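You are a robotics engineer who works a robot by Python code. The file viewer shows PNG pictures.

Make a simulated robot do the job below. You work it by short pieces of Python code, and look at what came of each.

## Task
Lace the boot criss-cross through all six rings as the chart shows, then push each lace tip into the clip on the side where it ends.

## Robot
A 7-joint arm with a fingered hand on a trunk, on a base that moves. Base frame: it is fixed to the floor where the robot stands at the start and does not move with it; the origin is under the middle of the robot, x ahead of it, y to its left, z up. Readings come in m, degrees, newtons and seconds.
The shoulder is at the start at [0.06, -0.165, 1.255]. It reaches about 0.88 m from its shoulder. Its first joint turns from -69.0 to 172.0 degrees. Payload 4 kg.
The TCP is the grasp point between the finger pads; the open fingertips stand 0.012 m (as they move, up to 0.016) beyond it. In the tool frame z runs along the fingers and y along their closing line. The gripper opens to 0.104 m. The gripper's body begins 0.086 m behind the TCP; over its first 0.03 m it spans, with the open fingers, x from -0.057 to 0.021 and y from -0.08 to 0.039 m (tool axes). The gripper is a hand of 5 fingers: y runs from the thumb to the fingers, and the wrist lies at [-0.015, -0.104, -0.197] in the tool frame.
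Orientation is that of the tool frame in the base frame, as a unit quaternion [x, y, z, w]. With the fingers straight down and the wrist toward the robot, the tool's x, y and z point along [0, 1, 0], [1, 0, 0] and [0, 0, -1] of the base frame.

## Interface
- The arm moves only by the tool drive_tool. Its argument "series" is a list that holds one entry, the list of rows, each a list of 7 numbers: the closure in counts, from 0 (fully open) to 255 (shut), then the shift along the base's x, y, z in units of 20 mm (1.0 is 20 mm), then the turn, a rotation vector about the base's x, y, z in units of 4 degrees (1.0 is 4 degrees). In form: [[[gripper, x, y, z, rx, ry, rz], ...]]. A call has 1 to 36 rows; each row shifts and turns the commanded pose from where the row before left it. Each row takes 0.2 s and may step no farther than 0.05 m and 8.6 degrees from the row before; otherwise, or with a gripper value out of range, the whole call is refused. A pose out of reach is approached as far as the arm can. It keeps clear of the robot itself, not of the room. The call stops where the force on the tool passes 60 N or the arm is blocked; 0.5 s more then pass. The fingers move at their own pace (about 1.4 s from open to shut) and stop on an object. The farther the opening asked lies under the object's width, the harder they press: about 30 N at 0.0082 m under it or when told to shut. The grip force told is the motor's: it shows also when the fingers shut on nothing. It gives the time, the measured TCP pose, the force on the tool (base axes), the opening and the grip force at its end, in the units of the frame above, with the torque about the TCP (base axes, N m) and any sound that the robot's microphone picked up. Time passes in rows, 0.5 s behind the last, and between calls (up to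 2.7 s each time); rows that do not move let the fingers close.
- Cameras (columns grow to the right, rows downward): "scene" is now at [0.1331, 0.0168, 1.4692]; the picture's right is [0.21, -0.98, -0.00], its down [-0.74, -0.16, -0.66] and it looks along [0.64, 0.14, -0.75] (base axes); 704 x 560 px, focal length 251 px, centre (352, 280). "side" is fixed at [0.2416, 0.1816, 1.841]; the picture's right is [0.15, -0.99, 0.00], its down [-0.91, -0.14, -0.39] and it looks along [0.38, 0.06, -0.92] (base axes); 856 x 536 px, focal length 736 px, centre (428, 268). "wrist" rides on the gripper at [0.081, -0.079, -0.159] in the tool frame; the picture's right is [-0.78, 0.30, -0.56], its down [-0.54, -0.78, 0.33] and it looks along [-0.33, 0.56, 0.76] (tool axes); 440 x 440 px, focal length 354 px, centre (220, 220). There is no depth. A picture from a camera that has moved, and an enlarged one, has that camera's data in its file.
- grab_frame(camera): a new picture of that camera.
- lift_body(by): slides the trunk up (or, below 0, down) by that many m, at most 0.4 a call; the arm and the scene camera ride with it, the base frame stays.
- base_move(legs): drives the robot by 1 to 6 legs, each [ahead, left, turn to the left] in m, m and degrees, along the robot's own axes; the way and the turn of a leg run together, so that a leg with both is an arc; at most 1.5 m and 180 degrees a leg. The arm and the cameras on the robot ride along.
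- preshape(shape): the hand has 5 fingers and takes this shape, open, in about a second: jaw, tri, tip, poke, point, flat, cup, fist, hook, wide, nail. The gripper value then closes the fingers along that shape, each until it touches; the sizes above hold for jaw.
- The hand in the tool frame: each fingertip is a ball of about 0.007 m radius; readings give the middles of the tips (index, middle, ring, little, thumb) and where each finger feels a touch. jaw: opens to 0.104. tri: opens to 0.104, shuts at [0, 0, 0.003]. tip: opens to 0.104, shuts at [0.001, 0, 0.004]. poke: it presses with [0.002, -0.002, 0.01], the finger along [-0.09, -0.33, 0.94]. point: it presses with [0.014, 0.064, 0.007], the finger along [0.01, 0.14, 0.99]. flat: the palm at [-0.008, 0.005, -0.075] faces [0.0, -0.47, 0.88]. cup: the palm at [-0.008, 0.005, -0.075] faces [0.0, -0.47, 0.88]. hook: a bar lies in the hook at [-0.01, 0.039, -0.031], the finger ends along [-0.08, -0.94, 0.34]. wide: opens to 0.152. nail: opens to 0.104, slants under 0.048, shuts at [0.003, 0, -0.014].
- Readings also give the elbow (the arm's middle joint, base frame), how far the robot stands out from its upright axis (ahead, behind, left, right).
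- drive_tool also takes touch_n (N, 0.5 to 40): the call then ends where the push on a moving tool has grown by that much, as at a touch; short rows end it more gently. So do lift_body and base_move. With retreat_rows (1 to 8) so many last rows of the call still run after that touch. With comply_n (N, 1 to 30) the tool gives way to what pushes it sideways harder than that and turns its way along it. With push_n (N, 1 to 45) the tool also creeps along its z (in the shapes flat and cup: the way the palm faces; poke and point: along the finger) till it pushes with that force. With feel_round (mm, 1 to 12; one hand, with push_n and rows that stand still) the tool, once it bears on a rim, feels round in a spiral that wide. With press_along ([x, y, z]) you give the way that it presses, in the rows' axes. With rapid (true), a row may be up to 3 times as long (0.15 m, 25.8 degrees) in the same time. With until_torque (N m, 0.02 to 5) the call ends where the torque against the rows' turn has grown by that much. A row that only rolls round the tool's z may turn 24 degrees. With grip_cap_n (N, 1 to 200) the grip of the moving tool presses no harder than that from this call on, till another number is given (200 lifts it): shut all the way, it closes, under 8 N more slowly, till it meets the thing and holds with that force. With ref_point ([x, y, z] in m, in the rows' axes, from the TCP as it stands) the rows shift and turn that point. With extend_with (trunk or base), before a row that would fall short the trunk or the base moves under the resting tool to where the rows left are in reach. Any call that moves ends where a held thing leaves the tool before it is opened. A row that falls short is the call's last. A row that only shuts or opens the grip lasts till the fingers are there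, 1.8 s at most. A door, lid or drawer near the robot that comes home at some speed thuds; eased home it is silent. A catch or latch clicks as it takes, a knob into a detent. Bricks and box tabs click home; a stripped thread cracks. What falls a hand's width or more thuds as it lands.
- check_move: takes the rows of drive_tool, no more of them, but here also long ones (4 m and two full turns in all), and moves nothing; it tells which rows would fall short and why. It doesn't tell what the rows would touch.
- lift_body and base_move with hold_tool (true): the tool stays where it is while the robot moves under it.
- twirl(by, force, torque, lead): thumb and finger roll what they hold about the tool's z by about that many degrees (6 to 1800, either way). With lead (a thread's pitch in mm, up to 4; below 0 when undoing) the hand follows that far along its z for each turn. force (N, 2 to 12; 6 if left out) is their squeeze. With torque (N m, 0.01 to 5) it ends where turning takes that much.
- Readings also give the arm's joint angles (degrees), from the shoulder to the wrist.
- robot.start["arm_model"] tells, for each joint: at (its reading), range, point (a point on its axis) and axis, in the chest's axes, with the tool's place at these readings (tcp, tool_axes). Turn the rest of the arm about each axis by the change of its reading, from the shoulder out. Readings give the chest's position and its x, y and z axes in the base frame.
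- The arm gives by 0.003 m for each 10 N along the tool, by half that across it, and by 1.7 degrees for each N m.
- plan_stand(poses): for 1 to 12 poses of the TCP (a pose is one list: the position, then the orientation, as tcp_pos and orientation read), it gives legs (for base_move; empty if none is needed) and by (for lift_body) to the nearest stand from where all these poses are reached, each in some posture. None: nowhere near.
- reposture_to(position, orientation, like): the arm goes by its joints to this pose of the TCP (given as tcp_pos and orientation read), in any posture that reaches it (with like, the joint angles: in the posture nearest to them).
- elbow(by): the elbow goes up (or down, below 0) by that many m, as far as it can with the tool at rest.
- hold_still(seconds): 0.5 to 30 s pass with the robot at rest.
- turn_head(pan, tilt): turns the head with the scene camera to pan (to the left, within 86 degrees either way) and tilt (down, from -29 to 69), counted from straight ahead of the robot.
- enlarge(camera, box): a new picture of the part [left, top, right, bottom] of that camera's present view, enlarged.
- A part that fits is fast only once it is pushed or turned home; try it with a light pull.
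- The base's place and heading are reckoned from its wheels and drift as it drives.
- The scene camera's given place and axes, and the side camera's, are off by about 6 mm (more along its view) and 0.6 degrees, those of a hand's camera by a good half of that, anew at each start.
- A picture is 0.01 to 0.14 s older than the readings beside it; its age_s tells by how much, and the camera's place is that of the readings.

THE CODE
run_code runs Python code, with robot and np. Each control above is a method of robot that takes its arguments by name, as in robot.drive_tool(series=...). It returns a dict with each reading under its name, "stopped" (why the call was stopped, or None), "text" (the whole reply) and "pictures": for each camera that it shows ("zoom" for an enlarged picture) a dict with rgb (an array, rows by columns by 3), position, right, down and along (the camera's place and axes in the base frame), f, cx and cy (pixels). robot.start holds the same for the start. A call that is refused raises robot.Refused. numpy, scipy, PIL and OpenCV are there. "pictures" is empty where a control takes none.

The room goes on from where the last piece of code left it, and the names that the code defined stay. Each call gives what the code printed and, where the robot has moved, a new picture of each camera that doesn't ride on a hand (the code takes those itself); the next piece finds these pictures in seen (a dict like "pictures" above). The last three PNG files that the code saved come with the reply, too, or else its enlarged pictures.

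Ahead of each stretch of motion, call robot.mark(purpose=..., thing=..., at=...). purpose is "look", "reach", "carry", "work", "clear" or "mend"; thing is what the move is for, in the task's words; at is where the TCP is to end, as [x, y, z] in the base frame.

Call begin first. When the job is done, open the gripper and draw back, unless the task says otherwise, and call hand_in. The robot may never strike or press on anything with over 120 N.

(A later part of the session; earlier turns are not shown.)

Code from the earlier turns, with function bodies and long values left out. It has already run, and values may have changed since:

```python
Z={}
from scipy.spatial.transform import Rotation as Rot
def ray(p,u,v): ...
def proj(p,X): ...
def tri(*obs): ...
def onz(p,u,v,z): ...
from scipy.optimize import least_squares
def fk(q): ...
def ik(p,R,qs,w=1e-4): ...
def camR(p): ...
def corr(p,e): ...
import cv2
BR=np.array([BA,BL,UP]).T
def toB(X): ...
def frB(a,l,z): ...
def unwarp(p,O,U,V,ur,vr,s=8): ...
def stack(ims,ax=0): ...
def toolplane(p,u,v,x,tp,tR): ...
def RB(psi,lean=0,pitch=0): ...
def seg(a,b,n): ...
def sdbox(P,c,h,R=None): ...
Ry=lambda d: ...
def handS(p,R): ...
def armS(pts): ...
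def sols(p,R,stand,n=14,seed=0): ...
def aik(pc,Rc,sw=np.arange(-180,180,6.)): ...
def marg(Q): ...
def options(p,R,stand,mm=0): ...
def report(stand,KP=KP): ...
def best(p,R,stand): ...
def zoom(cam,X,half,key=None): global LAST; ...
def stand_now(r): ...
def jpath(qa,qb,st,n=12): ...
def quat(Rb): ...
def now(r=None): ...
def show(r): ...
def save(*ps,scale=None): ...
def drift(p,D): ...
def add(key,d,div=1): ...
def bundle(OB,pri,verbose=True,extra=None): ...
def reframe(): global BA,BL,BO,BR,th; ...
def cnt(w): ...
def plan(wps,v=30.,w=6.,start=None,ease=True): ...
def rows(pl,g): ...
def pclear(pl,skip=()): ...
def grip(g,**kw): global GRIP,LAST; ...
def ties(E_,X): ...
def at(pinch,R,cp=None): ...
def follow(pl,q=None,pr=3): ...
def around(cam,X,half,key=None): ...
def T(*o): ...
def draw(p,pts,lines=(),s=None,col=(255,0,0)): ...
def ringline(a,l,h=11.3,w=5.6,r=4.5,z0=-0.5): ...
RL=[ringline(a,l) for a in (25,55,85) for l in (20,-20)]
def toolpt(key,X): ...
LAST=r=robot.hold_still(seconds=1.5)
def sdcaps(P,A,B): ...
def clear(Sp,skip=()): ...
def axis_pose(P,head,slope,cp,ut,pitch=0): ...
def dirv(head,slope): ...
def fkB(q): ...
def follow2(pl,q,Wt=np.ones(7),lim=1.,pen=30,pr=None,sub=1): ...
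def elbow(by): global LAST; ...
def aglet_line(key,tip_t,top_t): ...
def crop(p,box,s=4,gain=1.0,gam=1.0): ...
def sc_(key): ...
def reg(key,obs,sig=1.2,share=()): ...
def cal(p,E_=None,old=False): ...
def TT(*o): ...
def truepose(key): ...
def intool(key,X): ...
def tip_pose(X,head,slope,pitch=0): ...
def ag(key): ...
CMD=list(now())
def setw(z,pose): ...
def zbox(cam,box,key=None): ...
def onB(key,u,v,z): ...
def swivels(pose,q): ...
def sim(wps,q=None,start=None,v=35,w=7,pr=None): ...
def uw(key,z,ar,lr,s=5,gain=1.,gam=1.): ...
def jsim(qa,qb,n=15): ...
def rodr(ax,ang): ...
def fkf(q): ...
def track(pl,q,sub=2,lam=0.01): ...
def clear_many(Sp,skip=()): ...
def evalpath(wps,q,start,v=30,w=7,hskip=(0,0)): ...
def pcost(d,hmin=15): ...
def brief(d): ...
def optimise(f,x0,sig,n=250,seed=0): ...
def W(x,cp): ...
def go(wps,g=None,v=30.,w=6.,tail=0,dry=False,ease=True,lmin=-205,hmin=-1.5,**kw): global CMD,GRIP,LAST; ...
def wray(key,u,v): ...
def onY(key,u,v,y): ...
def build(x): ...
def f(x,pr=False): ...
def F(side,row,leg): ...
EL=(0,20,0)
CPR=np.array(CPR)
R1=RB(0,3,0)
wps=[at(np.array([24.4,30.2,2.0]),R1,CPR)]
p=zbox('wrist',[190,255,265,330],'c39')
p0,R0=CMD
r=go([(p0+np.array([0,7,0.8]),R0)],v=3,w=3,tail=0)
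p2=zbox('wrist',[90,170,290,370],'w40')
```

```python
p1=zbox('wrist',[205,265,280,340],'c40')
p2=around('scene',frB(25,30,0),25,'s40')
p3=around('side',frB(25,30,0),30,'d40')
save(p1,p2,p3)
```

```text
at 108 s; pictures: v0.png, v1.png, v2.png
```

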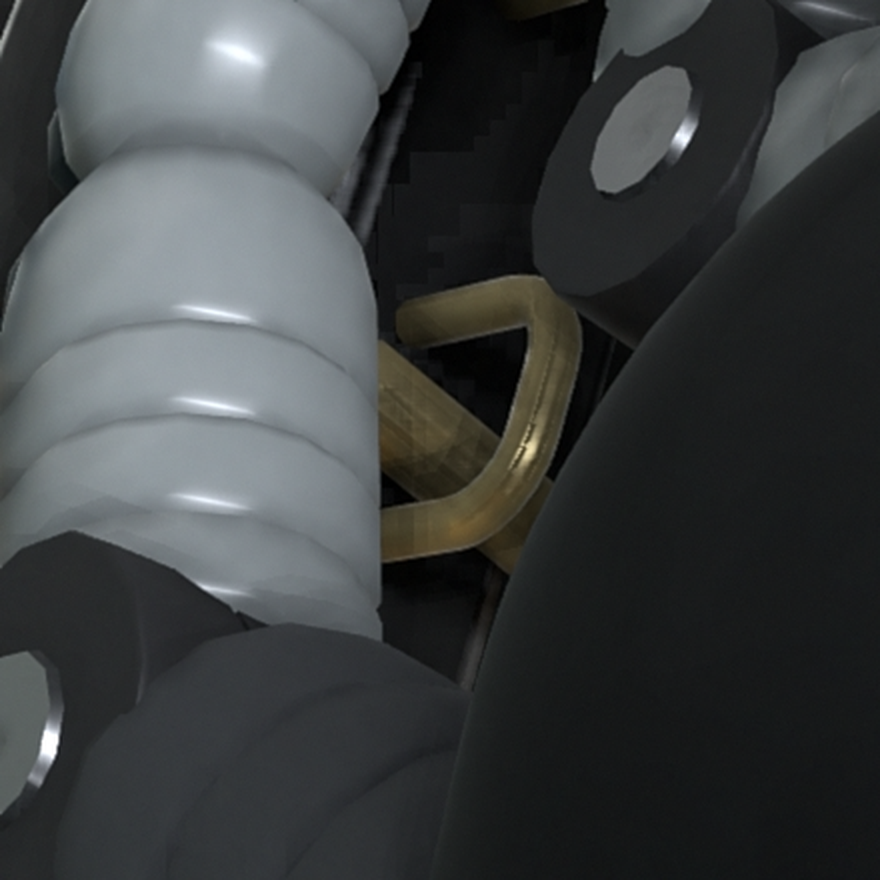

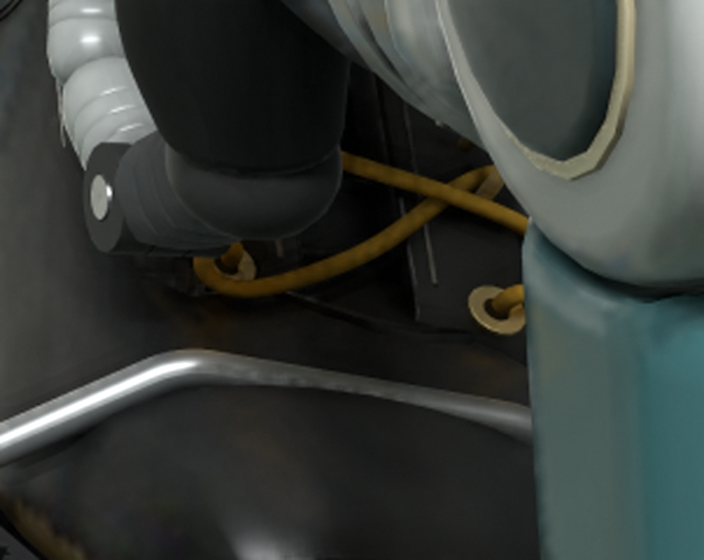

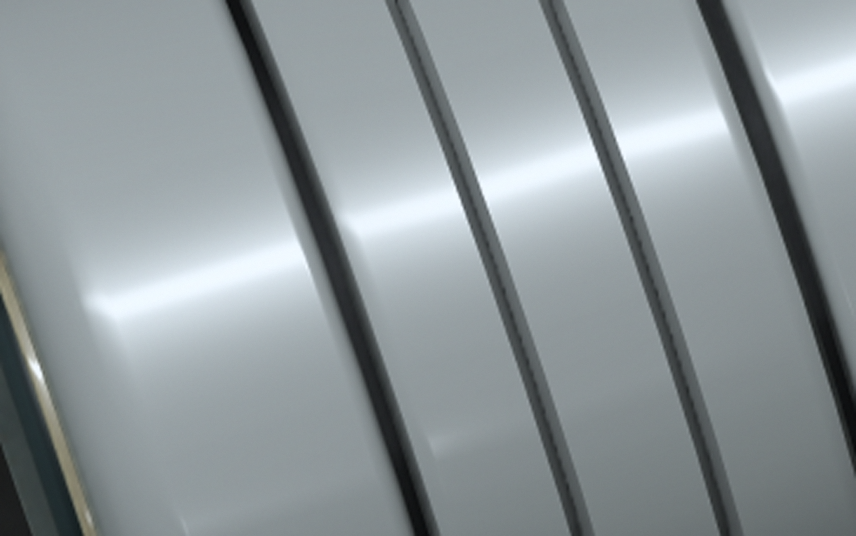

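```python
robot.mark(purpose="mend", thing="grip the lace tip anew outside the left bottom ring", at=[float(x) for x in frB(25,28,-11)])
r=grip(cnt(12))
p2=zbox('wrist',[90,170,290,370],'w41')
p1=zbox('wrist',[195,245,280,330],'c41')
save(draw(Z['w41'],[],RL),p1)
for l in (30.2,31.5,33):
  for lean in (3,8):
    print(l,lean,[ (pitch,clear(handS(*at(np.array([24.5,l,-0.8]),RB(0,lean,pitch),CPR)))) for pitch in (-6,-3,0,3)])
```

```text
t 108.8 stop None tcpB [25.4 35.5 -5.9] F [0.5, 0.0, 0.4] w 0.0123 gf 0.1 q [18.0, 15.0, -8.6, 125.1, 9.2, -103.9, 13.0] elbow [-291.  -49.  -34.] tips [0.0029, 0.0133, -0.0131] [0.0019, -0.0143, -0.0151] chestz 1.2551
    mean force: [-0.06, -0.09, 0.49]
    joints allow a turn about the tool's z of: [60.0, -230.0]
30.2 3 [(-6, (-5.1, 'rings')), (-3, (-3.6, 'rings')), (0, (-2.0, 'rings')), (3, (-2.6, 'bar'))]
30.2 8 [(-6, (-4.2, 'rings')), (-3, (-2.7, 'rings')), (0, (-1.1, 'rings')), (3, (-2.5, 'bar'))]
31.5 3 [(-6, (-5.1, 'rings')), (-3, (-3.6, 'rings')), (0, (-2.1, 'rings')), (3, (-2.6, 'bar'))]
31.5 8 [(-6, (-3.9, 'rings')), (-3, (-2.4, 'rings')), (0, (-0.9, 'bar')), (3, (-2.5, 'bar'))]
33 3 [(-6, (-4.8, 'rings')), (-3, (-3.3, 'rings')), (0, (-1.8, 'rings')), (3, (-2.6, 'bar'))]
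33 8 [(-6, (-3.2, 'rings')), (-3, (-1.9, 'rings')), (0, (-0.9, 'bar')), (3, (-2.5, 'bar'))]
at 109 s; pictures: scene, side, v0.png, v1.png
```

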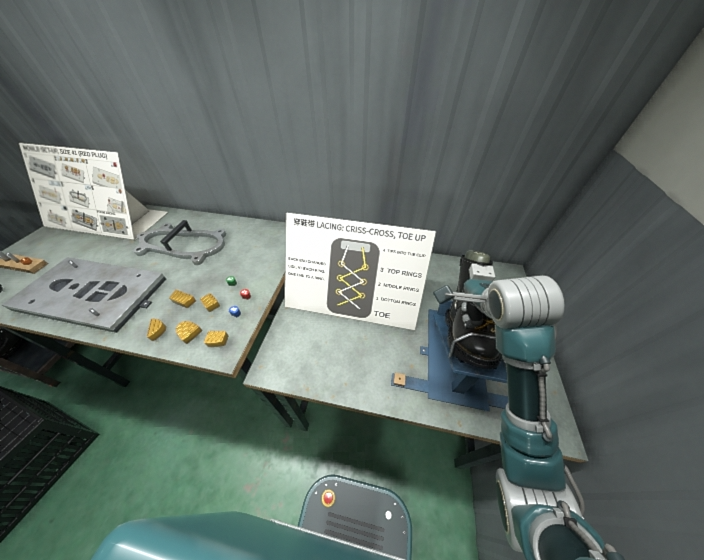

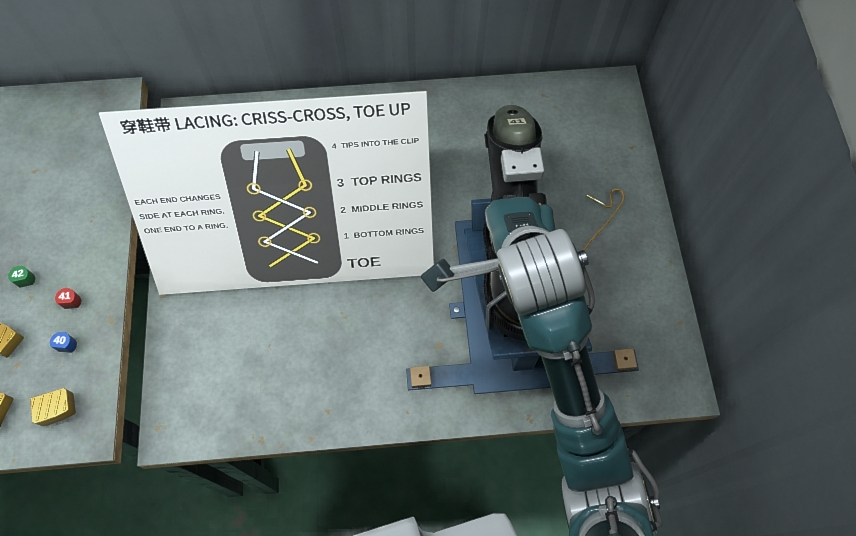

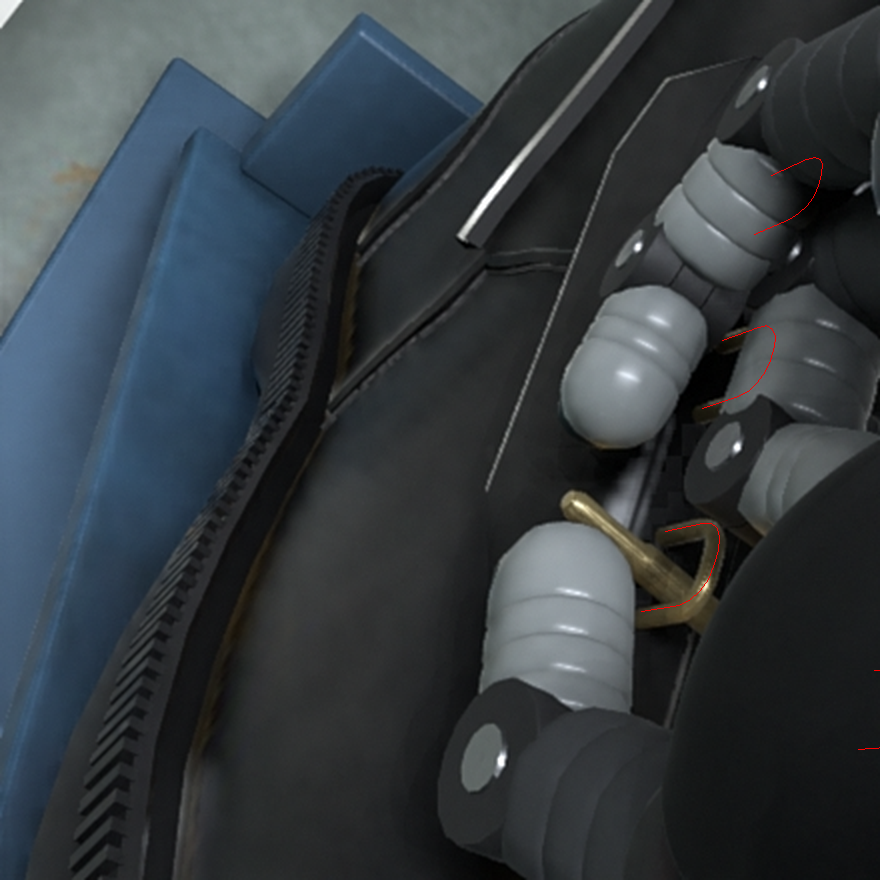

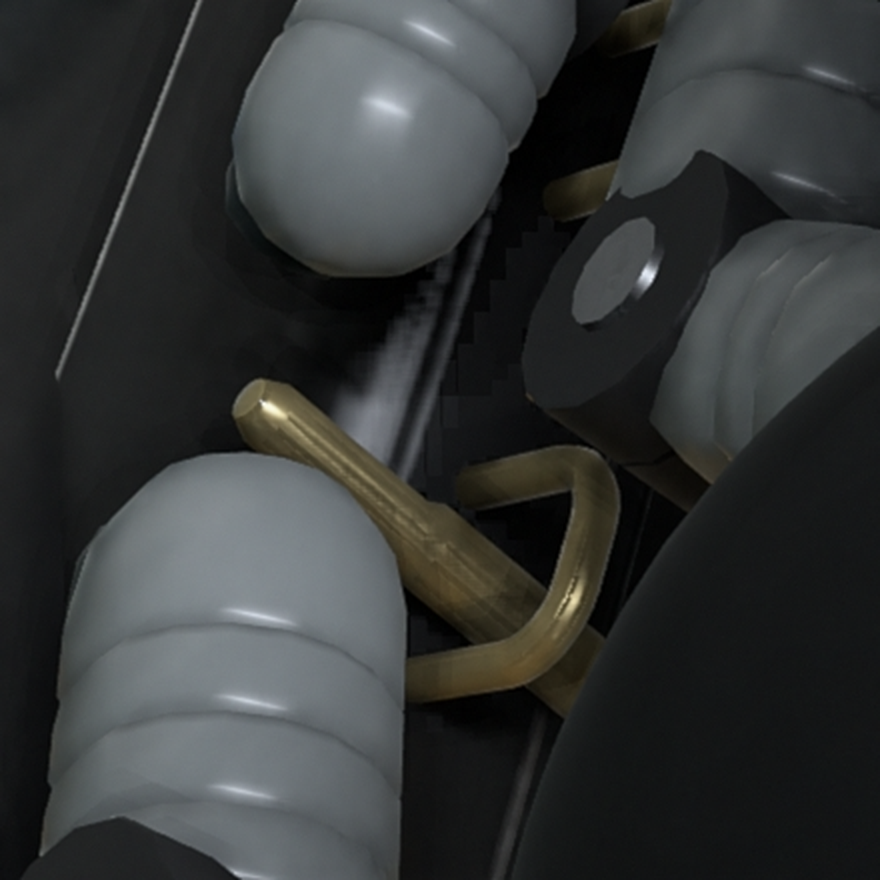

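```python
reg('w41',[(F('L',1,'b'),(660,535)),(F('L',2,'f'),(698,414)),(F('L',2,'b'),(719,344)),((33.3,34.6,-22.0),(487,491)),((93.9,34.4,-66.9),(457,238))])
for z in (1.45,):
    print(z,onB('w41',568,503,z),onB('w41',650,562,z),onB('w41',710,615,z))
print(TT(('w36',315,417),('w37',415,479),('w38',445,462),('w41',487,491)))
print(TT(('w36',345,414),('w37',473,490),('w38',512,472)))
print(TT(('w36',480,439),('w38',620,510),('w41',660,535)))
print(TT(('w36',517,312),('w41',698,414)))
print(TT(('w36',537,239),('w41',719,344)))
print(truepose('w41'))
```

```text
w41 shift [ 0.69 -0.23  0.39] res [ 0.6  1.3 -0.2 -1.8 -0.8  0.  -0.4 -0.1  1.4  0.4]
1.45 [26.3 35.8  1.4] [25.7 21.8  1.4] [24.1 10.6  1.4]
(array([ 33.9,  34.1, -23.8]), [0.0003, 0.0003, 0.0009, 0.0005])
(array([25.4, 37.5,  0.5]), [0.0003, 0.0005, 0.0005])
(array([31.6, 18.8, -3.2]), [0.0004, 0.0009, 0.0006])
(array([49.1, 20. , -0.3]), [0.0, 0.0])
(array([60. , 20.5,  0.4]), [0.0, 0.0])
(array([26.3853, 33.4286, -7.1409]), array([[-0.    ,  1.    ,  0.    ],
       [ 0.9986,  0.    , -0.0523],
       [-0.0523, -0.    , -0.9986]]))
at 109 s; pictures: none, as the robot has not moved
```

```python
CMD[0]=CMD[0]+Z['w41']['dl']
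R1=RB(0,7,0.5)
wps=[at(np.array([26.0,31.5,1.5]),RB(0,6,0.3),CPR),at(np.array([26.1,30.0,-0.9]),R1,CPR)]
r=go(wps,v=2,w=2,tail=2,hmin=-3,touch_n=2)
p=zbox('wrist',[90,170,290,370],'w42')
save(draw(Z['w42'],[],RL))
```

```text
rows 9 hand ((-1.1, 'flapL'), 6, 7) elbow l min -55 joint margin 13 err 0.1 arm (73.8, 'toe') end [  17.   16.   -8.  124.    9. -101.   12. -298.  -55.  -35.]
t 110.8 stop None tcpB [25.8 29.5 -7.9] F [-0.2, 0.2, 0.9] w 0.0123 gf 0.0 q [18.1, 16.3, -10.9, 125.1, 6.1, -104.0, 12.6] elbow [-293.  -54.  -34.] tips [0.0029, 0.0133, -0.0131] [0.0024, -0.0141, -0.0152] chestz 1.2551
    mean force: [0.18, -0.08, -0.13]
    joints allow a turn about the tool's z of: [70.0, -230.0]
read-cmd [-1.68  3.75  3.  ] [-0.22  0.24 -0.27]
at 111 s; pictures: scene, side, v0.png
```

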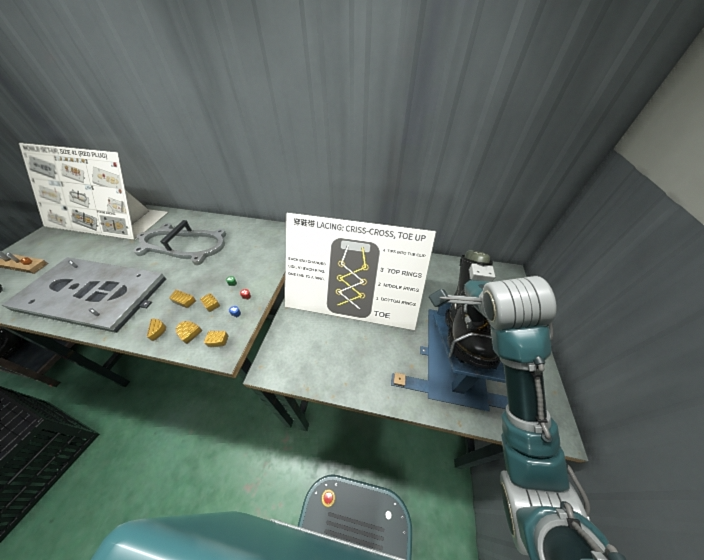

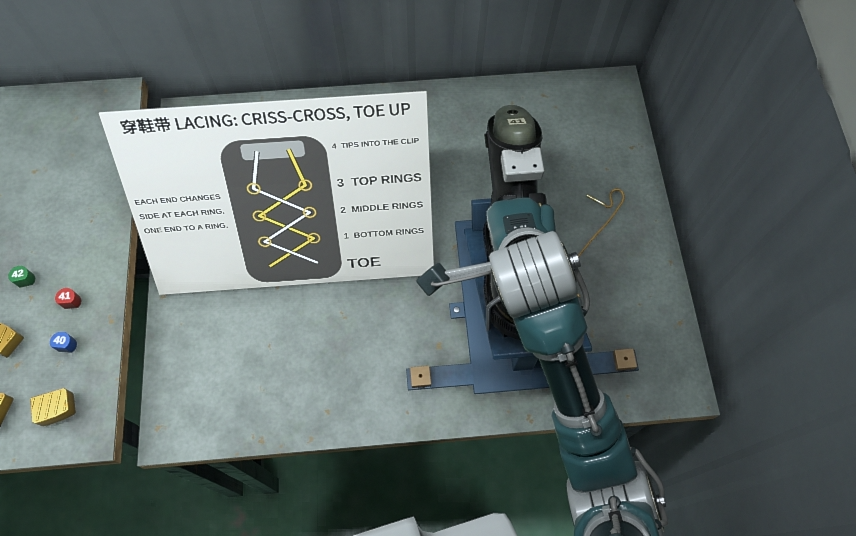

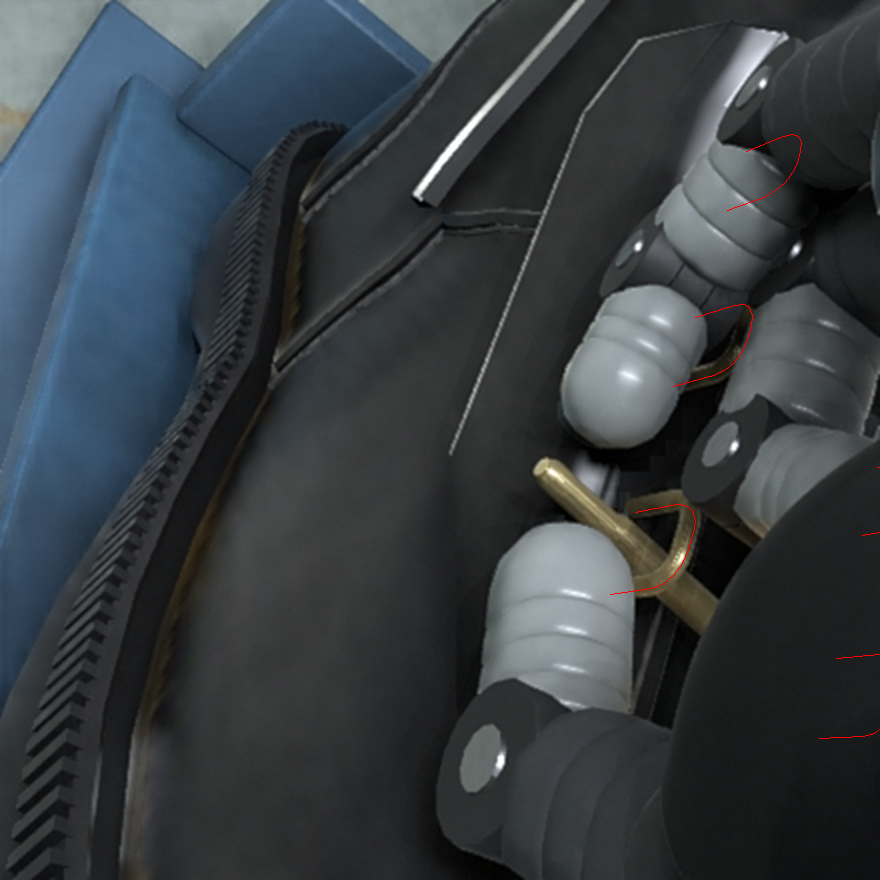

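```python
print(Z['w42'].keys())
for k in ['w35','w37','w38','w41','w42']:
    z=Z[k]; print(k,{kk:(np.round(z[kk],4) if kk!='rgb' and not isinstance(z[kk],(tuple,list,dict,str)) else None) for kk in z if kk!='rgb'})
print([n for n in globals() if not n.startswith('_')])
```

```text
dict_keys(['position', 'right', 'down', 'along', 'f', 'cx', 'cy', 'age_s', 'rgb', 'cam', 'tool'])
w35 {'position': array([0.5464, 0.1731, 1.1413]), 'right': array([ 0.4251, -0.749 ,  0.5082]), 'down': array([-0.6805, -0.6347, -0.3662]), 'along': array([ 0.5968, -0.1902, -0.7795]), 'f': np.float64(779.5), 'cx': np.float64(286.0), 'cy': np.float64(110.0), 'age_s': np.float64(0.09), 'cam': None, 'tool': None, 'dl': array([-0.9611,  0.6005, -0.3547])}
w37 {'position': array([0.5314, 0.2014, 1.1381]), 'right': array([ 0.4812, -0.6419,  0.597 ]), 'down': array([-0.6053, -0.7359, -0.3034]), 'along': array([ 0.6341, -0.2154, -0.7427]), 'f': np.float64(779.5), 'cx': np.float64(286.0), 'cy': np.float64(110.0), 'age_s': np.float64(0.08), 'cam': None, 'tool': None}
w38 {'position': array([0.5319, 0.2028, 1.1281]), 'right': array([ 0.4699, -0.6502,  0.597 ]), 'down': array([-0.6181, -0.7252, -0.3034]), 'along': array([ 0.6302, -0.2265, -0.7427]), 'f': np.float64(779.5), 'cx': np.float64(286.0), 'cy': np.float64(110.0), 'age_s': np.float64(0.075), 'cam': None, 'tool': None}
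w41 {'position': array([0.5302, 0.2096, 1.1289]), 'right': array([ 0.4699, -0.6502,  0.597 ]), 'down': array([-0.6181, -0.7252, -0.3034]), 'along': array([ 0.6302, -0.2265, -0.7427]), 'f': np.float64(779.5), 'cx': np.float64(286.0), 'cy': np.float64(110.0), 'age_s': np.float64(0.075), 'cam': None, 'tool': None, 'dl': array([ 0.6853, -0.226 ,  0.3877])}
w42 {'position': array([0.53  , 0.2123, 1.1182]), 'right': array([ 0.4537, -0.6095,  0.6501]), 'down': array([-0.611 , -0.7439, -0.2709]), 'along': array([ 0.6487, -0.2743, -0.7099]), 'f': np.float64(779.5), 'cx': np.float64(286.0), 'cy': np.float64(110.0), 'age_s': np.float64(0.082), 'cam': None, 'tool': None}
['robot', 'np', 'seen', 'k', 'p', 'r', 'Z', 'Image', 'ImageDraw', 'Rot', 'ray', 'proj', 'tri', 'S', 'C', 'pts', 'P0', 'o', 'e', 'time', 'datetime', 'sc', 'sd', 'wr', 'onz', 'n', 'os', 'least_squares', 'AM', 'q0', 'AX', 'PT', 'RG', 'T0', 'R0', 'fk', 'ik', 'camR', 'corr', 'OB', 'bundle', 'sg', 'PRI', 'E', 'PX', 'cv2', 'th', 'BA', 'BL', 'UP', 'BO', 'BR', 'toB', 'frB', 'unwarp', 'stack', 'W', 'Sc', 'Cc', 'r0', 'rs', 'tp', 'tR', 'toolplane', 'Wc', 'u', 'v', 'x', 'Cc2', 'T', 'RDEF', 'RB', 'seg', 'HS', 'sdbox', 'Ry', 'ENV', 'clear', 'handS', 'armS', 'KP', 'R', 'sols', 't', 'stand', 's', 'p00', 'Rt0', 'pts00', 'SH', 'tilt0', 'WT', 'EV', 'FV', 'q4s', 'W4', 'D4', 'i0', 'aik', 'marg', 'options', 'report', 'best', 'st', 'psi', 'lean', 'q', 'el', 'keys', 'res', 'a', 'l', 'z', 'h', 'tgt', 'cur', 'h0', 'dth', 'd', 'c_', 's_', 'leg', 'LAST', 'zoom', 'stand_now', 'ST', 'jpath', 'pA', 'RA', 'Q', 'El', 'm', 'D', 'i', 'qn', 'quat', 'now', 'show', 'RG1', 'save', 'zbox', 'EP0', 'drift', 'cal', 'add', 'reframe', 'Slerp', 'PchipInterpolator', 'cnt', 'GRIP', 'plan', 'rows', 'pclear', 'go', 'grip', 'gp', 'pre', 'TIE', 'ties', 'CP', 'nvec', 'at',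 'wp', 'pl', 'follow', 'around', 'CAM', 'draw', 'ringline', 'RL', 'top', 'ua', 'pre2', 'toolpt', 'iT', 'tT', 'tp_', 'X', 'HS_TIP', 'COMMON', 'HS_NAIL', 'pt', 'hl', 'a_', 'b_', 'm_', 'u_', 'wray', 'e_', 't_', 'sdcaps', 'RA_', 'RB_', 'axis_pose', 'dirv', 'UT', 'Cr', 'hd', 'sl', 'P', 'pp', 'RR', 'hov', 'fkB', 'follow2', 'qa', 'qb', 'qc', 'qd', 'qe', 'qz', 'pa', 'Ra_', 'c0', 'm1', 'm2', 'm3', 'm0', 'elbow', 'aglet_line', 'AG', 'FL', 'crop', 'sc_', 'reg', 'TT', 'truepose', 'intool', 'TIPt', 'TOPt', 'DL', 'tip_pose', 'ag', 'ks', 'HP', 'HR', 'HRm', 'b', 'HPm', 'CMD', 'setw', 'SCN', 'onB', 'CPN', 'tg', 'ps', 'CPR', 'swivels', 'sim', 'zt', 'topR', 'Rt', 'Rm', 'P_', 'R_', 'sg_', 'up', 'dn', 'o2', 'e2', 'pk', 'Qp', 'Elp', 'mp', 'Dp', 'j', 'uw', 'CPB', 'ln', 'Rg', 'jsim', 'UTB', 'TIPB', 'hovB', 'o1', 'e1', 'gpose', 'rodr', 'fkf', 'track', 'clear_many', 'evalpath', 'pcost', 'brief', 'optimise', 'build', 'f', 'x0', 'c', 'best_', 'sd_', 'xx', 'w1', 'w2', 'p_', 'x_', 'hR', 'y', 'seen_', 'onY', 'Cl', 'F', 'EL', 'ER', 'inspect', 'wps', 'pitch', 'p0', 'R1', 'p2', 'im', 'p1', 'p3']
at 111 s; pictures: none, as the robot has not moved
```

```python
print(Z['w42']['tool'], Z['w42']['rgb'].shape, Z['w42']['cam'])
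def gray(k): 
    g=cv2.cvtColor(Z[k]['rgb'],cv2.COLOR_RGB2GRAY).astype(np.float32)
    return cv2.resize(g,None,fx=2,fy=2,interpolation=cv2.INTER_CUBIC)
def refine(k0,uv0,k1,uv1,h=14,s=6):
    g0,g1=gray(k0),gray(k1)
    T_=cv2.getRectSubPix(g0,(2*h+1,2*h+1),tuple(map(float,uv0)))
    I_=cv2.getRectSubPix(g1,(2*(h+s)+1,2*(h+s)+1),tuple(map(float,uv1)))
    M=cv2.matchTemplate(I_,T_,cv2.TM_CCOEFF_NORMED)
    j,i=np.unravel_index(M.argmax(),M.shape)
    dx=dy=0
    if 0<i<2*s: dx=0.5*(M[j,i-1]-M[j,i+1])/(M[j,i-1]-2*M[j,i]+M[j,i+1])
    if 0<j<2*s: dy=0.5*(M[j-1,i]-M[j+1,i])/(M[j-1,i]-2*M[j,i]+M[j+1,i])
    return (uv1[0]+i-s+dx,uv1[1]+j-s+dy),M.max()
OBS={'flapc':{'w36':(315,417),'w37':(415,479),'w38':(445,462),'w41':(487,491),'w42':(451,454)},
'strip':{'w36':(328,179),'w37':(408,237),'w38':(427,215),'w41':(457,238),'w42':(412,197)},
'seam':{'w36':(350,203),'w37':(434,257),'w38':(454,235),'w41':(486,260),'w42':(442,219)},
'ftop1':{'w37':(607,79),'w38':(632,50),'w41':(666,79),'w42':(640,41)},
'ftop2':{'w37':(553,153),'w38':(580,127),'w41':(612,155),'w42':(583,114)},
'plate':{'w36':(93,52),'w37':(150,61),'w38':(154,41),'w41':(177,59)},
'plate2':{'w36':(122,118),'w37':(168,130),'w38':(175,112),'w41':(199,128),'w42':(130,75)},
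'sole':{'w36':(236,325),'w37':(272,422),'w38':(292,405),'w41':(325,428),'w42':(272,385)},
}
for n,o in OBS.items():
    for k in o:
        if k!='w38':
            uv,c=refine('w38',o['w38'],k,o[k]); print(n,k,np.round(np.array(uv)-o[k],1),round(float(c),2),end=' | ')
    print()
```

```text
(array([0.6323, 0.1353, 0.9713]), array([[-0.2425,  0.9694,  0.0383],
       [ 0.9625,  0.2454, -0.116 ],
       [-0.1219,  0.0087, -0.9925]])) (440, 440, 3) wrist
flapc w36 [-1.1 -1.1] 0.96 | flapc w37 [ 0.  -0.7] 0.99 | flapc w41 [-0.9 -1.7] 0.95 | flapc w42 [-0.8 -0.7] 0.96 | 
strip w36 [-1.2 -0.3] 0.97 | strip w37 [ 0.2 -0.1] 0.99 | strip w41 [ 0.9 -0.3] 0.99 | strip w42 [ 1.4 -0.7] 0.99 | 
seam w36 [ 0.2 -6. ] 0.55 | seam w37 [-0.2 -0.8] 0.9 | seam w41 [-0.  -1.6] 0.87 | seam w42 [ 0.5 -0.9] 0.93 | 
ftop1 w37 [-2.8  1. ] 0.98 | ftop1 w41 [-0.7 -0.8] 0.98 | ftop1 w42 [-2.8 -0.9] 0.98 | 
ftop2 w37 [1.1 0.3] 0.98 | ftop2 w41 [ 2.1 -0.8] 0.98 | ftop2 w42 [-0.1  1.9] 0.97 | 
plate w36 [4.9 2.3] 0.97 | plate w37 [0.8 0.2] 0.99 | plate w41 [ 0.5 -0.5] 0.98 | 
plate2 w36 [2.  2.1] 0.9 | plate2 w37 [1.9 0.9] 0.97 | plate2 w41 [-0.1  0.9] 0.95 | plate2 w42 [4.1 0.3] 0.95 | 
sole w36 [1.9 0.8] 0.9 | sole w37 [1.5 0.3] 0.93 | sole w41 [ 0.1 -0.1] 0.95 | sole w42 [-1.1  2.6] 0.92 |
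at 111 s; pictures: none, as the robot has not moved
```

```python
OB2={}
for n,o in OBS.items():
    OB2[n]={}
    for k in o:
        if k=='w38': OB2[n][k]=o[k]
        else:
            uv,c=refine('w38',o['w38'],k,o[k])
            if c>0.85: OB2[n][k]=uv
KN={'L1f':(F('L',1,'f'),{'w36':(455,524)}),'L1b':(F('L',1,'b'),{'w36':(480,439),'w38':(620,510),'w41':(660,535),'w42':(630,509)}),
'L2f':(F('L',2,'f'),{'w36':(517,312),'w41':(698,414)}),'L2b':(F('L',2,'b'),{'w36':(537,239),'w41':(719,344)}),
'L3f':(F('L',3,'f'),{'w36':(569,129)}),'L3b':(F('L',3,'b'),{'w36':(587,68)}),'EL':(EL,{'w36':(411,680)})}
OB2['tip']={'w36':(345,414),'w37':(473,490),'w38':(512,472)}
OB2['tip2']={'w41':(568,503),'w42':(542,467)}
ks_=['w36','w37','w38','w41','w42']
BRm=np.array(BR)
def camB(k):
    z=Z[k]; P=np.array(toB(z['position']))
    M=np.stack([z['right'],z['down'],z['along']],1)
    M=np.stack([np.array(toB(z['position']+M[:,i]*1e-3))-P for i in range(3)],1)
    tp=np.array(toB(z['tool'][0]))
    return P,M,tp
CB={k:camB(k) for k in ks_}
names=list(OB2)
X0=[]
for n in names:
    X0.append(TT(*[(k,)+tuple(v) for k,v in OB2[n].items()])[0])
def resid(x):
    out=[]
    cams={}
    for i,k in enumerate(ks_):
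        d=x[6*i:6*i+3]; rv=x[6*i+3:6*i+6]
        P,M,tp=CB[k]; Q=Rot.from_rotvec(np.radians(rv)).as_matrix()
        cams[k]=(tp+Q@(P-tp)+d,Q@M)
        out+=list(d/3)+list(rv/0.2)
    def pr(k,X):
        P,M=cams[k]; v=M.T@(np.array(X)-P); z=Z[k]
        return 2*np.array([z['cx']+z['f']*v[0]/v[2],z['cy']+z['f']*v[1]/v[2]])
    for j,n in enumerate(names):
        X=x[30+3*j:33+3*j]
        for k,uv in OB2[n].items(): out+=list((pr(k,X)-uv)/1.0)
    for n,(X,o) in KN.items():
        for k,uv in o.items(): out+=list((pr(k,X)-uv)/1.3)
    return np.array(out)
sol=least_squares(resid,np.r_[np.zeros(30),np.ravel(X0)])
cov=np.linalg.inv(sol.jac.T@sol.jac); sd_=np.sqrt(np.diag(cov))
for i,k in enumerate(ks_): print(k,'tcp',np.round(CB[k][2]+sol.x[6*i:6*i+3],1),'d',np.round(sol.x[6*i:6*i+6],2),'sd',np.round(sd_[6*i:6*i+3],1))
for j,n in enumerate(names): print(n,np.round(sol.x[30+3*j:33+3*j],1),np.round(sd_[30+3*j:33+3*j],1))
print(np.sqrt(np.mean(sol.fun**2)))
```

```text
w36 tcp [23.5 11.5  8.4] d [-2.29  4.54 12.88  0.43  2.28 -0.73] sd [0.2 0.2 0.5]
w37 tcp [36.1 21.4 -7.7] d [ 9.71 -5.39 -9.32  0.2  -0.47  0.44] sd [0.4 0.4 0.7]
w38 tcp [ 34.9  21.  -14.3] d [ 9.25 -5.63 -6.    0.04 -0.62  0.32] sd [0.4 0.4 0.6]
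w41 tcp [ 35.4  27.1 -14.5] d [ 9.66 -6.55 -6.93 -0.34 -0.54  0.11] sd [0.4 0.4 0.6]
w42 tcp [ 35.3  19.2 -16.1] d [ 7.83 -6.55 -5.19 -0.29 -0.78 -0.45] sd [0.4 0.5 0.6]
flapc [28.6 39.5 -8.9] [0.3 0.3 0.7]
strip [ 76.7  41.6 -40.8] [0.8 0.4 1.2]
seam [ 72.7  38.8 -35.2] [1.5 0.9 2.1]
ftop1 [86.5 41.7  2.3] [1.8 1.  1.8]
ftop2 [77.6 40.8 -5.4] [1.5 0.9 1.8]
plate [112.3  79.9 -99. ] [2.1 0.4 3.3]
plate2 [ 103.5   70.4 -100.4] [1.8 0.5 3. ]
sole [ 53.4  39.  -67.1] [0.8 0.6 1.7]
tip [22.3 40.8  9.7] [0.4 0.4 0.9]
tip2 [24.7 38.2  7.1] [1.6 1.9 2.9]
4.060635445257963
at 111 s; pictures: none, as the robot has not moved
```

```python
print(wray('w36',440,440))
P,M,tp=CB['w36']; z=Z['w36']
d=M@np.array([(220-z['cx'])/z['f'],(220-z['cy'])/z['f'],1]); print(P,d/np.linalg.norm(d),tp)
print(onB('w36',440,440,0), P+d*(-P[2]/d[2]))
print(onB('w36',587,68,0), end=' ')
d=M@np.array([(587/2-z['cx'])/z['f'],(34-z['cy'])/z['f'],1]); print(P+d*(-P[2]/d[2]))
print(z['f'],z['cx'],z['cy'])
print(np.round(sol.fun[30:],1))
```

```text
(array([  84.0603,  -78.5733, -164.6616]), array([-0.3429,  0.4149,  0.8428]))
[-47.5167  84.1318 158.7273] [ 0.3922 -0.3194 -0.8626] [25.7973  7.0049 -4.4672]
[28.1 25.1  0. ] [24.6458 25.3533  0.    ]
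[90.1 20.4  0. ] [84.2775 20.7489  0.    ]
779.5 286.0 110.0
[  0.7  -7.7  -2.2   1.8  -0.3   0.1  -0.4   2.6   1.3   2.2   0.    1.    0.3  -0.4   0.2  -0.6  -0.2   0.1  -0.2  -0.    0.1   0.4   0.2  -0.5  -0.5   0.2
   0.1  -0.    1.1  -0.   -1.1   0.3  -0.3   1.3   0.4  -1.4   0.4   0.6  -0.3  -0.2  -0.1   1.    0.1  -1.3  -0.9  -7.3  -1.3   2.3  -0.2   1.9   1.3   2.6
  -0.3 -11.   -2.1   1.5  -1.3   1.1  -0.3   2.2   2.3   5.2   0.6  33.6   3.5  -7.6   2.4  -6.5  -0.6  -8.5  -1.9  -7.6  -0.1  -0.8   0.1   0.9  -0.1  -0.2
  -0.   -0.4   0.    0.3  -0.2  -3.4  -0.9  -0.6   0.7   5.1  -0.5   8.   -2.3   3.   -0.6  -0.5   0.8  -3.5   0.1   1.5   1.3  -6.7   0.5   1.3   0.6   1.
   0.3  -6.3]
at 111 s; pictures: none, as the robot has not moved
```

```python
def mini(ks_,OB2,KN,sig=1.0,st=3.0,sr=0.25,quiet=False):
    TP={}
    for k in ks_:
        TP[k]=truepose(k)
    names=list(OB2); n=len(ks_)
    X0=[TT(*[(k,)+tuple(v) for k,v in OB2[m].items()])[0] for m in names]
    RY={}
    def ry(k,uv):
        key=(k,tuple(uv))
        if key not in RY:
            o,d=wray(k,*uv); e1=np.cross(d,[1,0,0]); e1/=np.linalg.norm(e1); RY[key]=(o,d,e1,np.cross(d,e1),2*Z[k]['f'])
        return RY[key]
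    def resid(x):
        out=[];cams={}
        for i,k in enumerate(ks_):
            d=x[6*i:6*i+3]; rv=x[6*i+3:6*i+6]
            cams[k]=(TP[k][0]+d,Rot.from_rotvec(np.radians(rv)).as_matrix()@TP[k][1]); out+=list(d/st)+list(rv/sr)
        def er(k,X,uv):
            o,d,e1,e2,f=ry(k,uv); p,R=cams[k]; v=R.T@(np.array(X)-p)-o; v=v/np.linalg.norm(v)
            return [f*(v@e1),f*(v@e2)]
        for j,m in enumerate(names):
            for k,uv in OB2[m].items(): out+=[e/sig for e in er(k,x[6*n+3*j:6*n+3*j+3],uv)]
        for m,(X,o) in KN.items():
            for k,uv in o.items(): out+=[e/1.3 for e in er(k,X,uv)]
        return np.array(out)
    sol=least_squares(resid,np.r_[np.zeros(6*n),np.ravel(X0)],loss='soft_l1')
    sd_=np.sqrt(np.diag(np.linalg.inv(sol.jac.T@sol.jac)))
    for i,k in enumerate(ks_): print(k,'tcp',np.round(TP[k][0]+sol.x[6*i:6*i+3],1),'d',np.round(sol.x[6*i:6*i+6],2),'sd',np.round(sd_[6*i:6*i+3],1))
    for j,m in enumerate(names): print(m,np.round(sol.x[6*n+3*j:6*n+3*j+3],1),np.round(sd_[6*n+3*j:6*n+3*j+3],1))
    print('rms',np.sqrt(np.mean(sol.fun**2)))
    return sol
sol=mini(ks_,OB2,KN)
```

```text
w36 tcp [25.7  7.1 -4.3] d [-0.1   0.11  0.08  0.03 -0.03 -0.23] sd [0.3 0.2 0.5]
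w37 tcp [26.9 26.8  1.4] d [ 0.55  0.01 -0.24  0.13 -0.04 -0.22] sd [0.6 0.6 1.1]
w38 tcp [26.7 25.9 -7.7] d [ 1.   -0.73  0.58  0.01 -0.02  0.02] sd [0.5 0.6 0.9]
w41 tcp [27.  33.  -7.9] d [ 0.6  -0.47 -0.76 -0.01 -0.02  0.1 ] sd [0.6 0.6 0.9]
w42 tcp [ 27.2  24.9 -10.7] d [-0.33 -0.83  0.28 -0.19  0.11  0.09] sd [0.6 0.7 1. ]
flapc [ 33.2  35.2 -21. ] [0.5 0.5 1.2]
strip [ 93.8  34.6 -66.4] [1.7 0.9 2.6]
seam [ 88.6  31.5 -58.8] [2.4 1.5 3.6]
ftop1 [107.1  34.4 -15.2] [3.3 1.8 3.4]
ftop2 [ 94.8  34.1 -22.9] [2.7 1.6 3.1]
plate [ 173.8   73.1 -194.8] [ 6.5  1.2 10.2]
plate2 [ 155.5   60.7 -187.3] [5.6 1.4 9.3]
sole [ 52.6  39.9 -73.5] [1.7 1.3 3.8]
tip [24.4 38.7  3.9] [0.5 0.5 1.1]
tip2 [25.4 37.2  3.8] [2.3 2.7 4.3]
rms 5.621405769929735
at 111 s; pictures: none, as the robot has not moved
```

```python
p0,R0=CMD
r=go([(p0+np.array([0.4,0,-0.8]),R0)],v=1,w=2,tail=0,hmin=-3.5,touch_n=2,ease=False)
r=grip(255,grip_cap_n=4)
p=zbox('wrist',[90,170,290,370],'w43')
save(p)
```

```text
rows 1 hand ((-1.7, 'rings'), 0, 1) elbow l min -52 joint margin 14 err 0.0 arm (73.4, 'toe') end [  17.   15.   -5.  123.   13. -101.   12. -300.  -52.  -36.]
t 111.4 stop None tcpB [25.9 27.1 -9.4] F [-0.2, -0.1, 0.0] w 0.0123 gf 0.1 q [18.0, 16.3, -10.9, 124.9, 6.0, -103.6, 12.6] elbow [-293.  -54.  -34.] tips [0.0029, 0.0133, -0.0131] [0.0024, -0.0141, -0.0152] chestz 1.2551
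    joints allow a turn about the tool's z of: [70.0, -230.0]
read-cmd [-1.97  1.35  2.3 ] [-0.15  0.15 -0.27]
t 112.5 stop None tcpB [25.8 27.2 -9.4] F [0.0, 0.9, -0.4] w 0.0002 gf 4.2 q [18.0, 16.3, -10.9, 124.9, 6.0, -103.6, 12.6] elbow [-293.  -54.  -34.] tips [0.0039, 0.0042, -0.0133] [0.0034, -0.0096, -0.0148] chestz 1.2551
    mean force: [-0.03, 0.23, -0.1]
    touch: [[0.0018, -0.0001, -0.0087], -, -, -, [0.0017, -0.0034, -0.0097]]
    joints allow a turn about the tool's z of: [70.0, -230.0]
at 113 s; pictures: scene, side, v0.png
```

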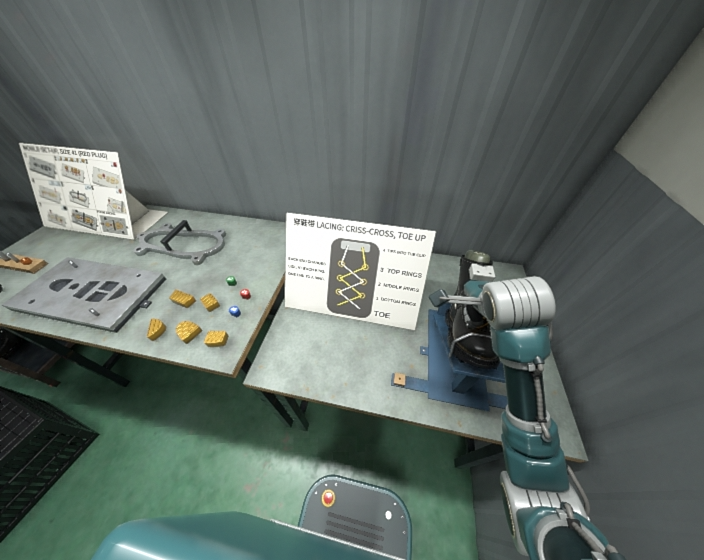

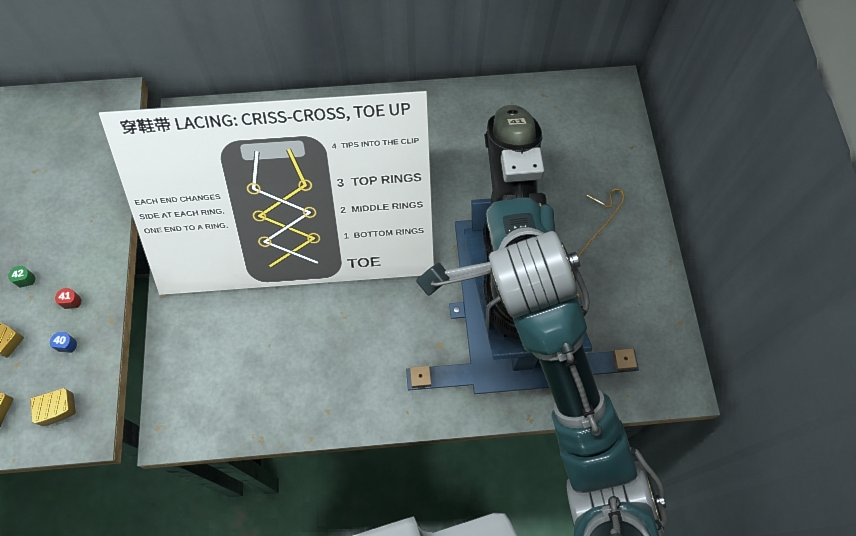

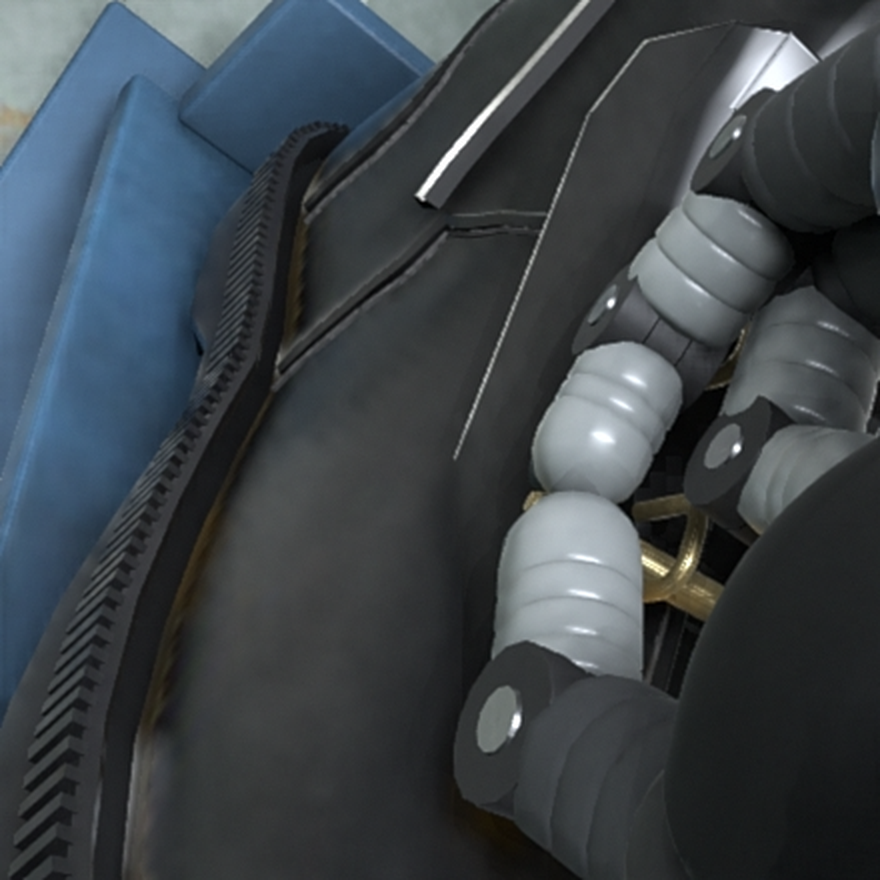

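```python
print(onY('w43',530,497,-1.8),onY('w43',712,603,-1.8))
pk=np.array([2.0,-1.8,-10.3])
RING=np.array([25,20,8.])
def pp_(d,h,e): return RING+d*np.array([np.cos(np.radians(e))*np.cos(np.radians(h)),np.cos(np.radians(e))*np.sin(np.radians(h)),np.sin(np.radians(e))])
q_now=np.array(LAST['joint angles']) if 'joint angles' in LAST else None
print(q_now, type(LAST))
for h,e in [(95,45),(95,55),(85,45),(105,45),(95,35),(85,35)]:
    psi=h-90
    w=[at(np.array([26,40,2.5]),RB(0,2,0),pk),at(np.array([26,62,4]),RB(0,-2,0),pk),at(pp_(110,(90+h)/2,e*0.6),RB(psi/2,-e*0.5,-3),pk),at(pp_(250,h,e),RB(psi,-e*0.85,-10),pk),at(pp_(464,h,e),RB(psi,-e,-10),pk)]
    d=evalpath(w,q_now,CMD,v=24,w=6)
    print(h,e,np.round(pp_(464,h,e)),brief(d))
```

```text
[ 6.8286 -1.8    -8.2645] [-21.5889  -1.8     -9.535 ]
[  18.    16.3  -10.9  124.9    6.  -103.6   12.6] <class 'dict'>
95 45 [ -4. 347. 336.] {'hand': 2.0, 'arm': 36.0, 'el': -47.0, 'm': 1.0, 'err': 0.0, 'step': 8.0, 'L': 593.0, 'q': [64.0, -9.0, -19.0, 110.0, 44.0, -113.0, 81.0], 'elb': [-103.0, 96.0, 146.0], 'n': 23}
95 55 [  2. 285. 388.] {'hand': 2.0, 'arm': 37.0, 'el': -47.0, 'm': 1.0, 'err': 0.0, 'step': 7.0, 'L': 622.0, 'q': [67.0, -5.0, -9.0, 112.0, 52.0, -113.0, 84.0], 'elb': [-94.0, 68.0, 159.0], 'n': 24}
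85 45 [ 54. 347. 336.] {'hand': 2.0, 'arm': 35.0, 'el': -47.0, 'm': 1.0, 'err': 0.0, 'step': 8.0, 'L': 594.0, 'q': [64.0, -14.0, -17.0, 103.0, 30.0, -111.0, 77.0], 'elb': [-108.0, 121.0, 148.0], 'n': 23}
105 45 [-60. 337. 336.] {'hand': 2.0, 'arm': 37.0, 'el': -47.0, 'm': 1.0, 'err': 0.0, 'step': 7.0, 'L': 598.0, 'q': [64.0, -6.0, -20.0, 116.0, 58.0, -113.0, 84.0], 'elb': [-100.0, 75.0, 145.0], 'n': 23}
95 35 [ -8. 399. 274.] {'hand': 2.0, 'arm': 35.0, 'el': -47.0, 'm': 1.0, 'err': 0.0, 'step': 8.0, 'L': 565.0, 'q': [60.0, -14.0, -29.0, 106.0, 35.0, -112.0, 76.0], 'elb': [-118.0, 124.0, 127.0], 'n': 22}
85 35 [ 58. 399. 274.] {'hand': 2.0, 'arm': 36.0, 'el': -47.0, 'm': 1.0, 'err': 0.0, 'step': 8.0, 'L': 566.0, 'q': [60.0, -19.0, -23.0, 97.0, 20.0, -110.0, 70.0], 'elb': [-126.0, 154.0, 132.0], 'n': 22}
at 113 s; pictures: none, as the robot has not moved
```

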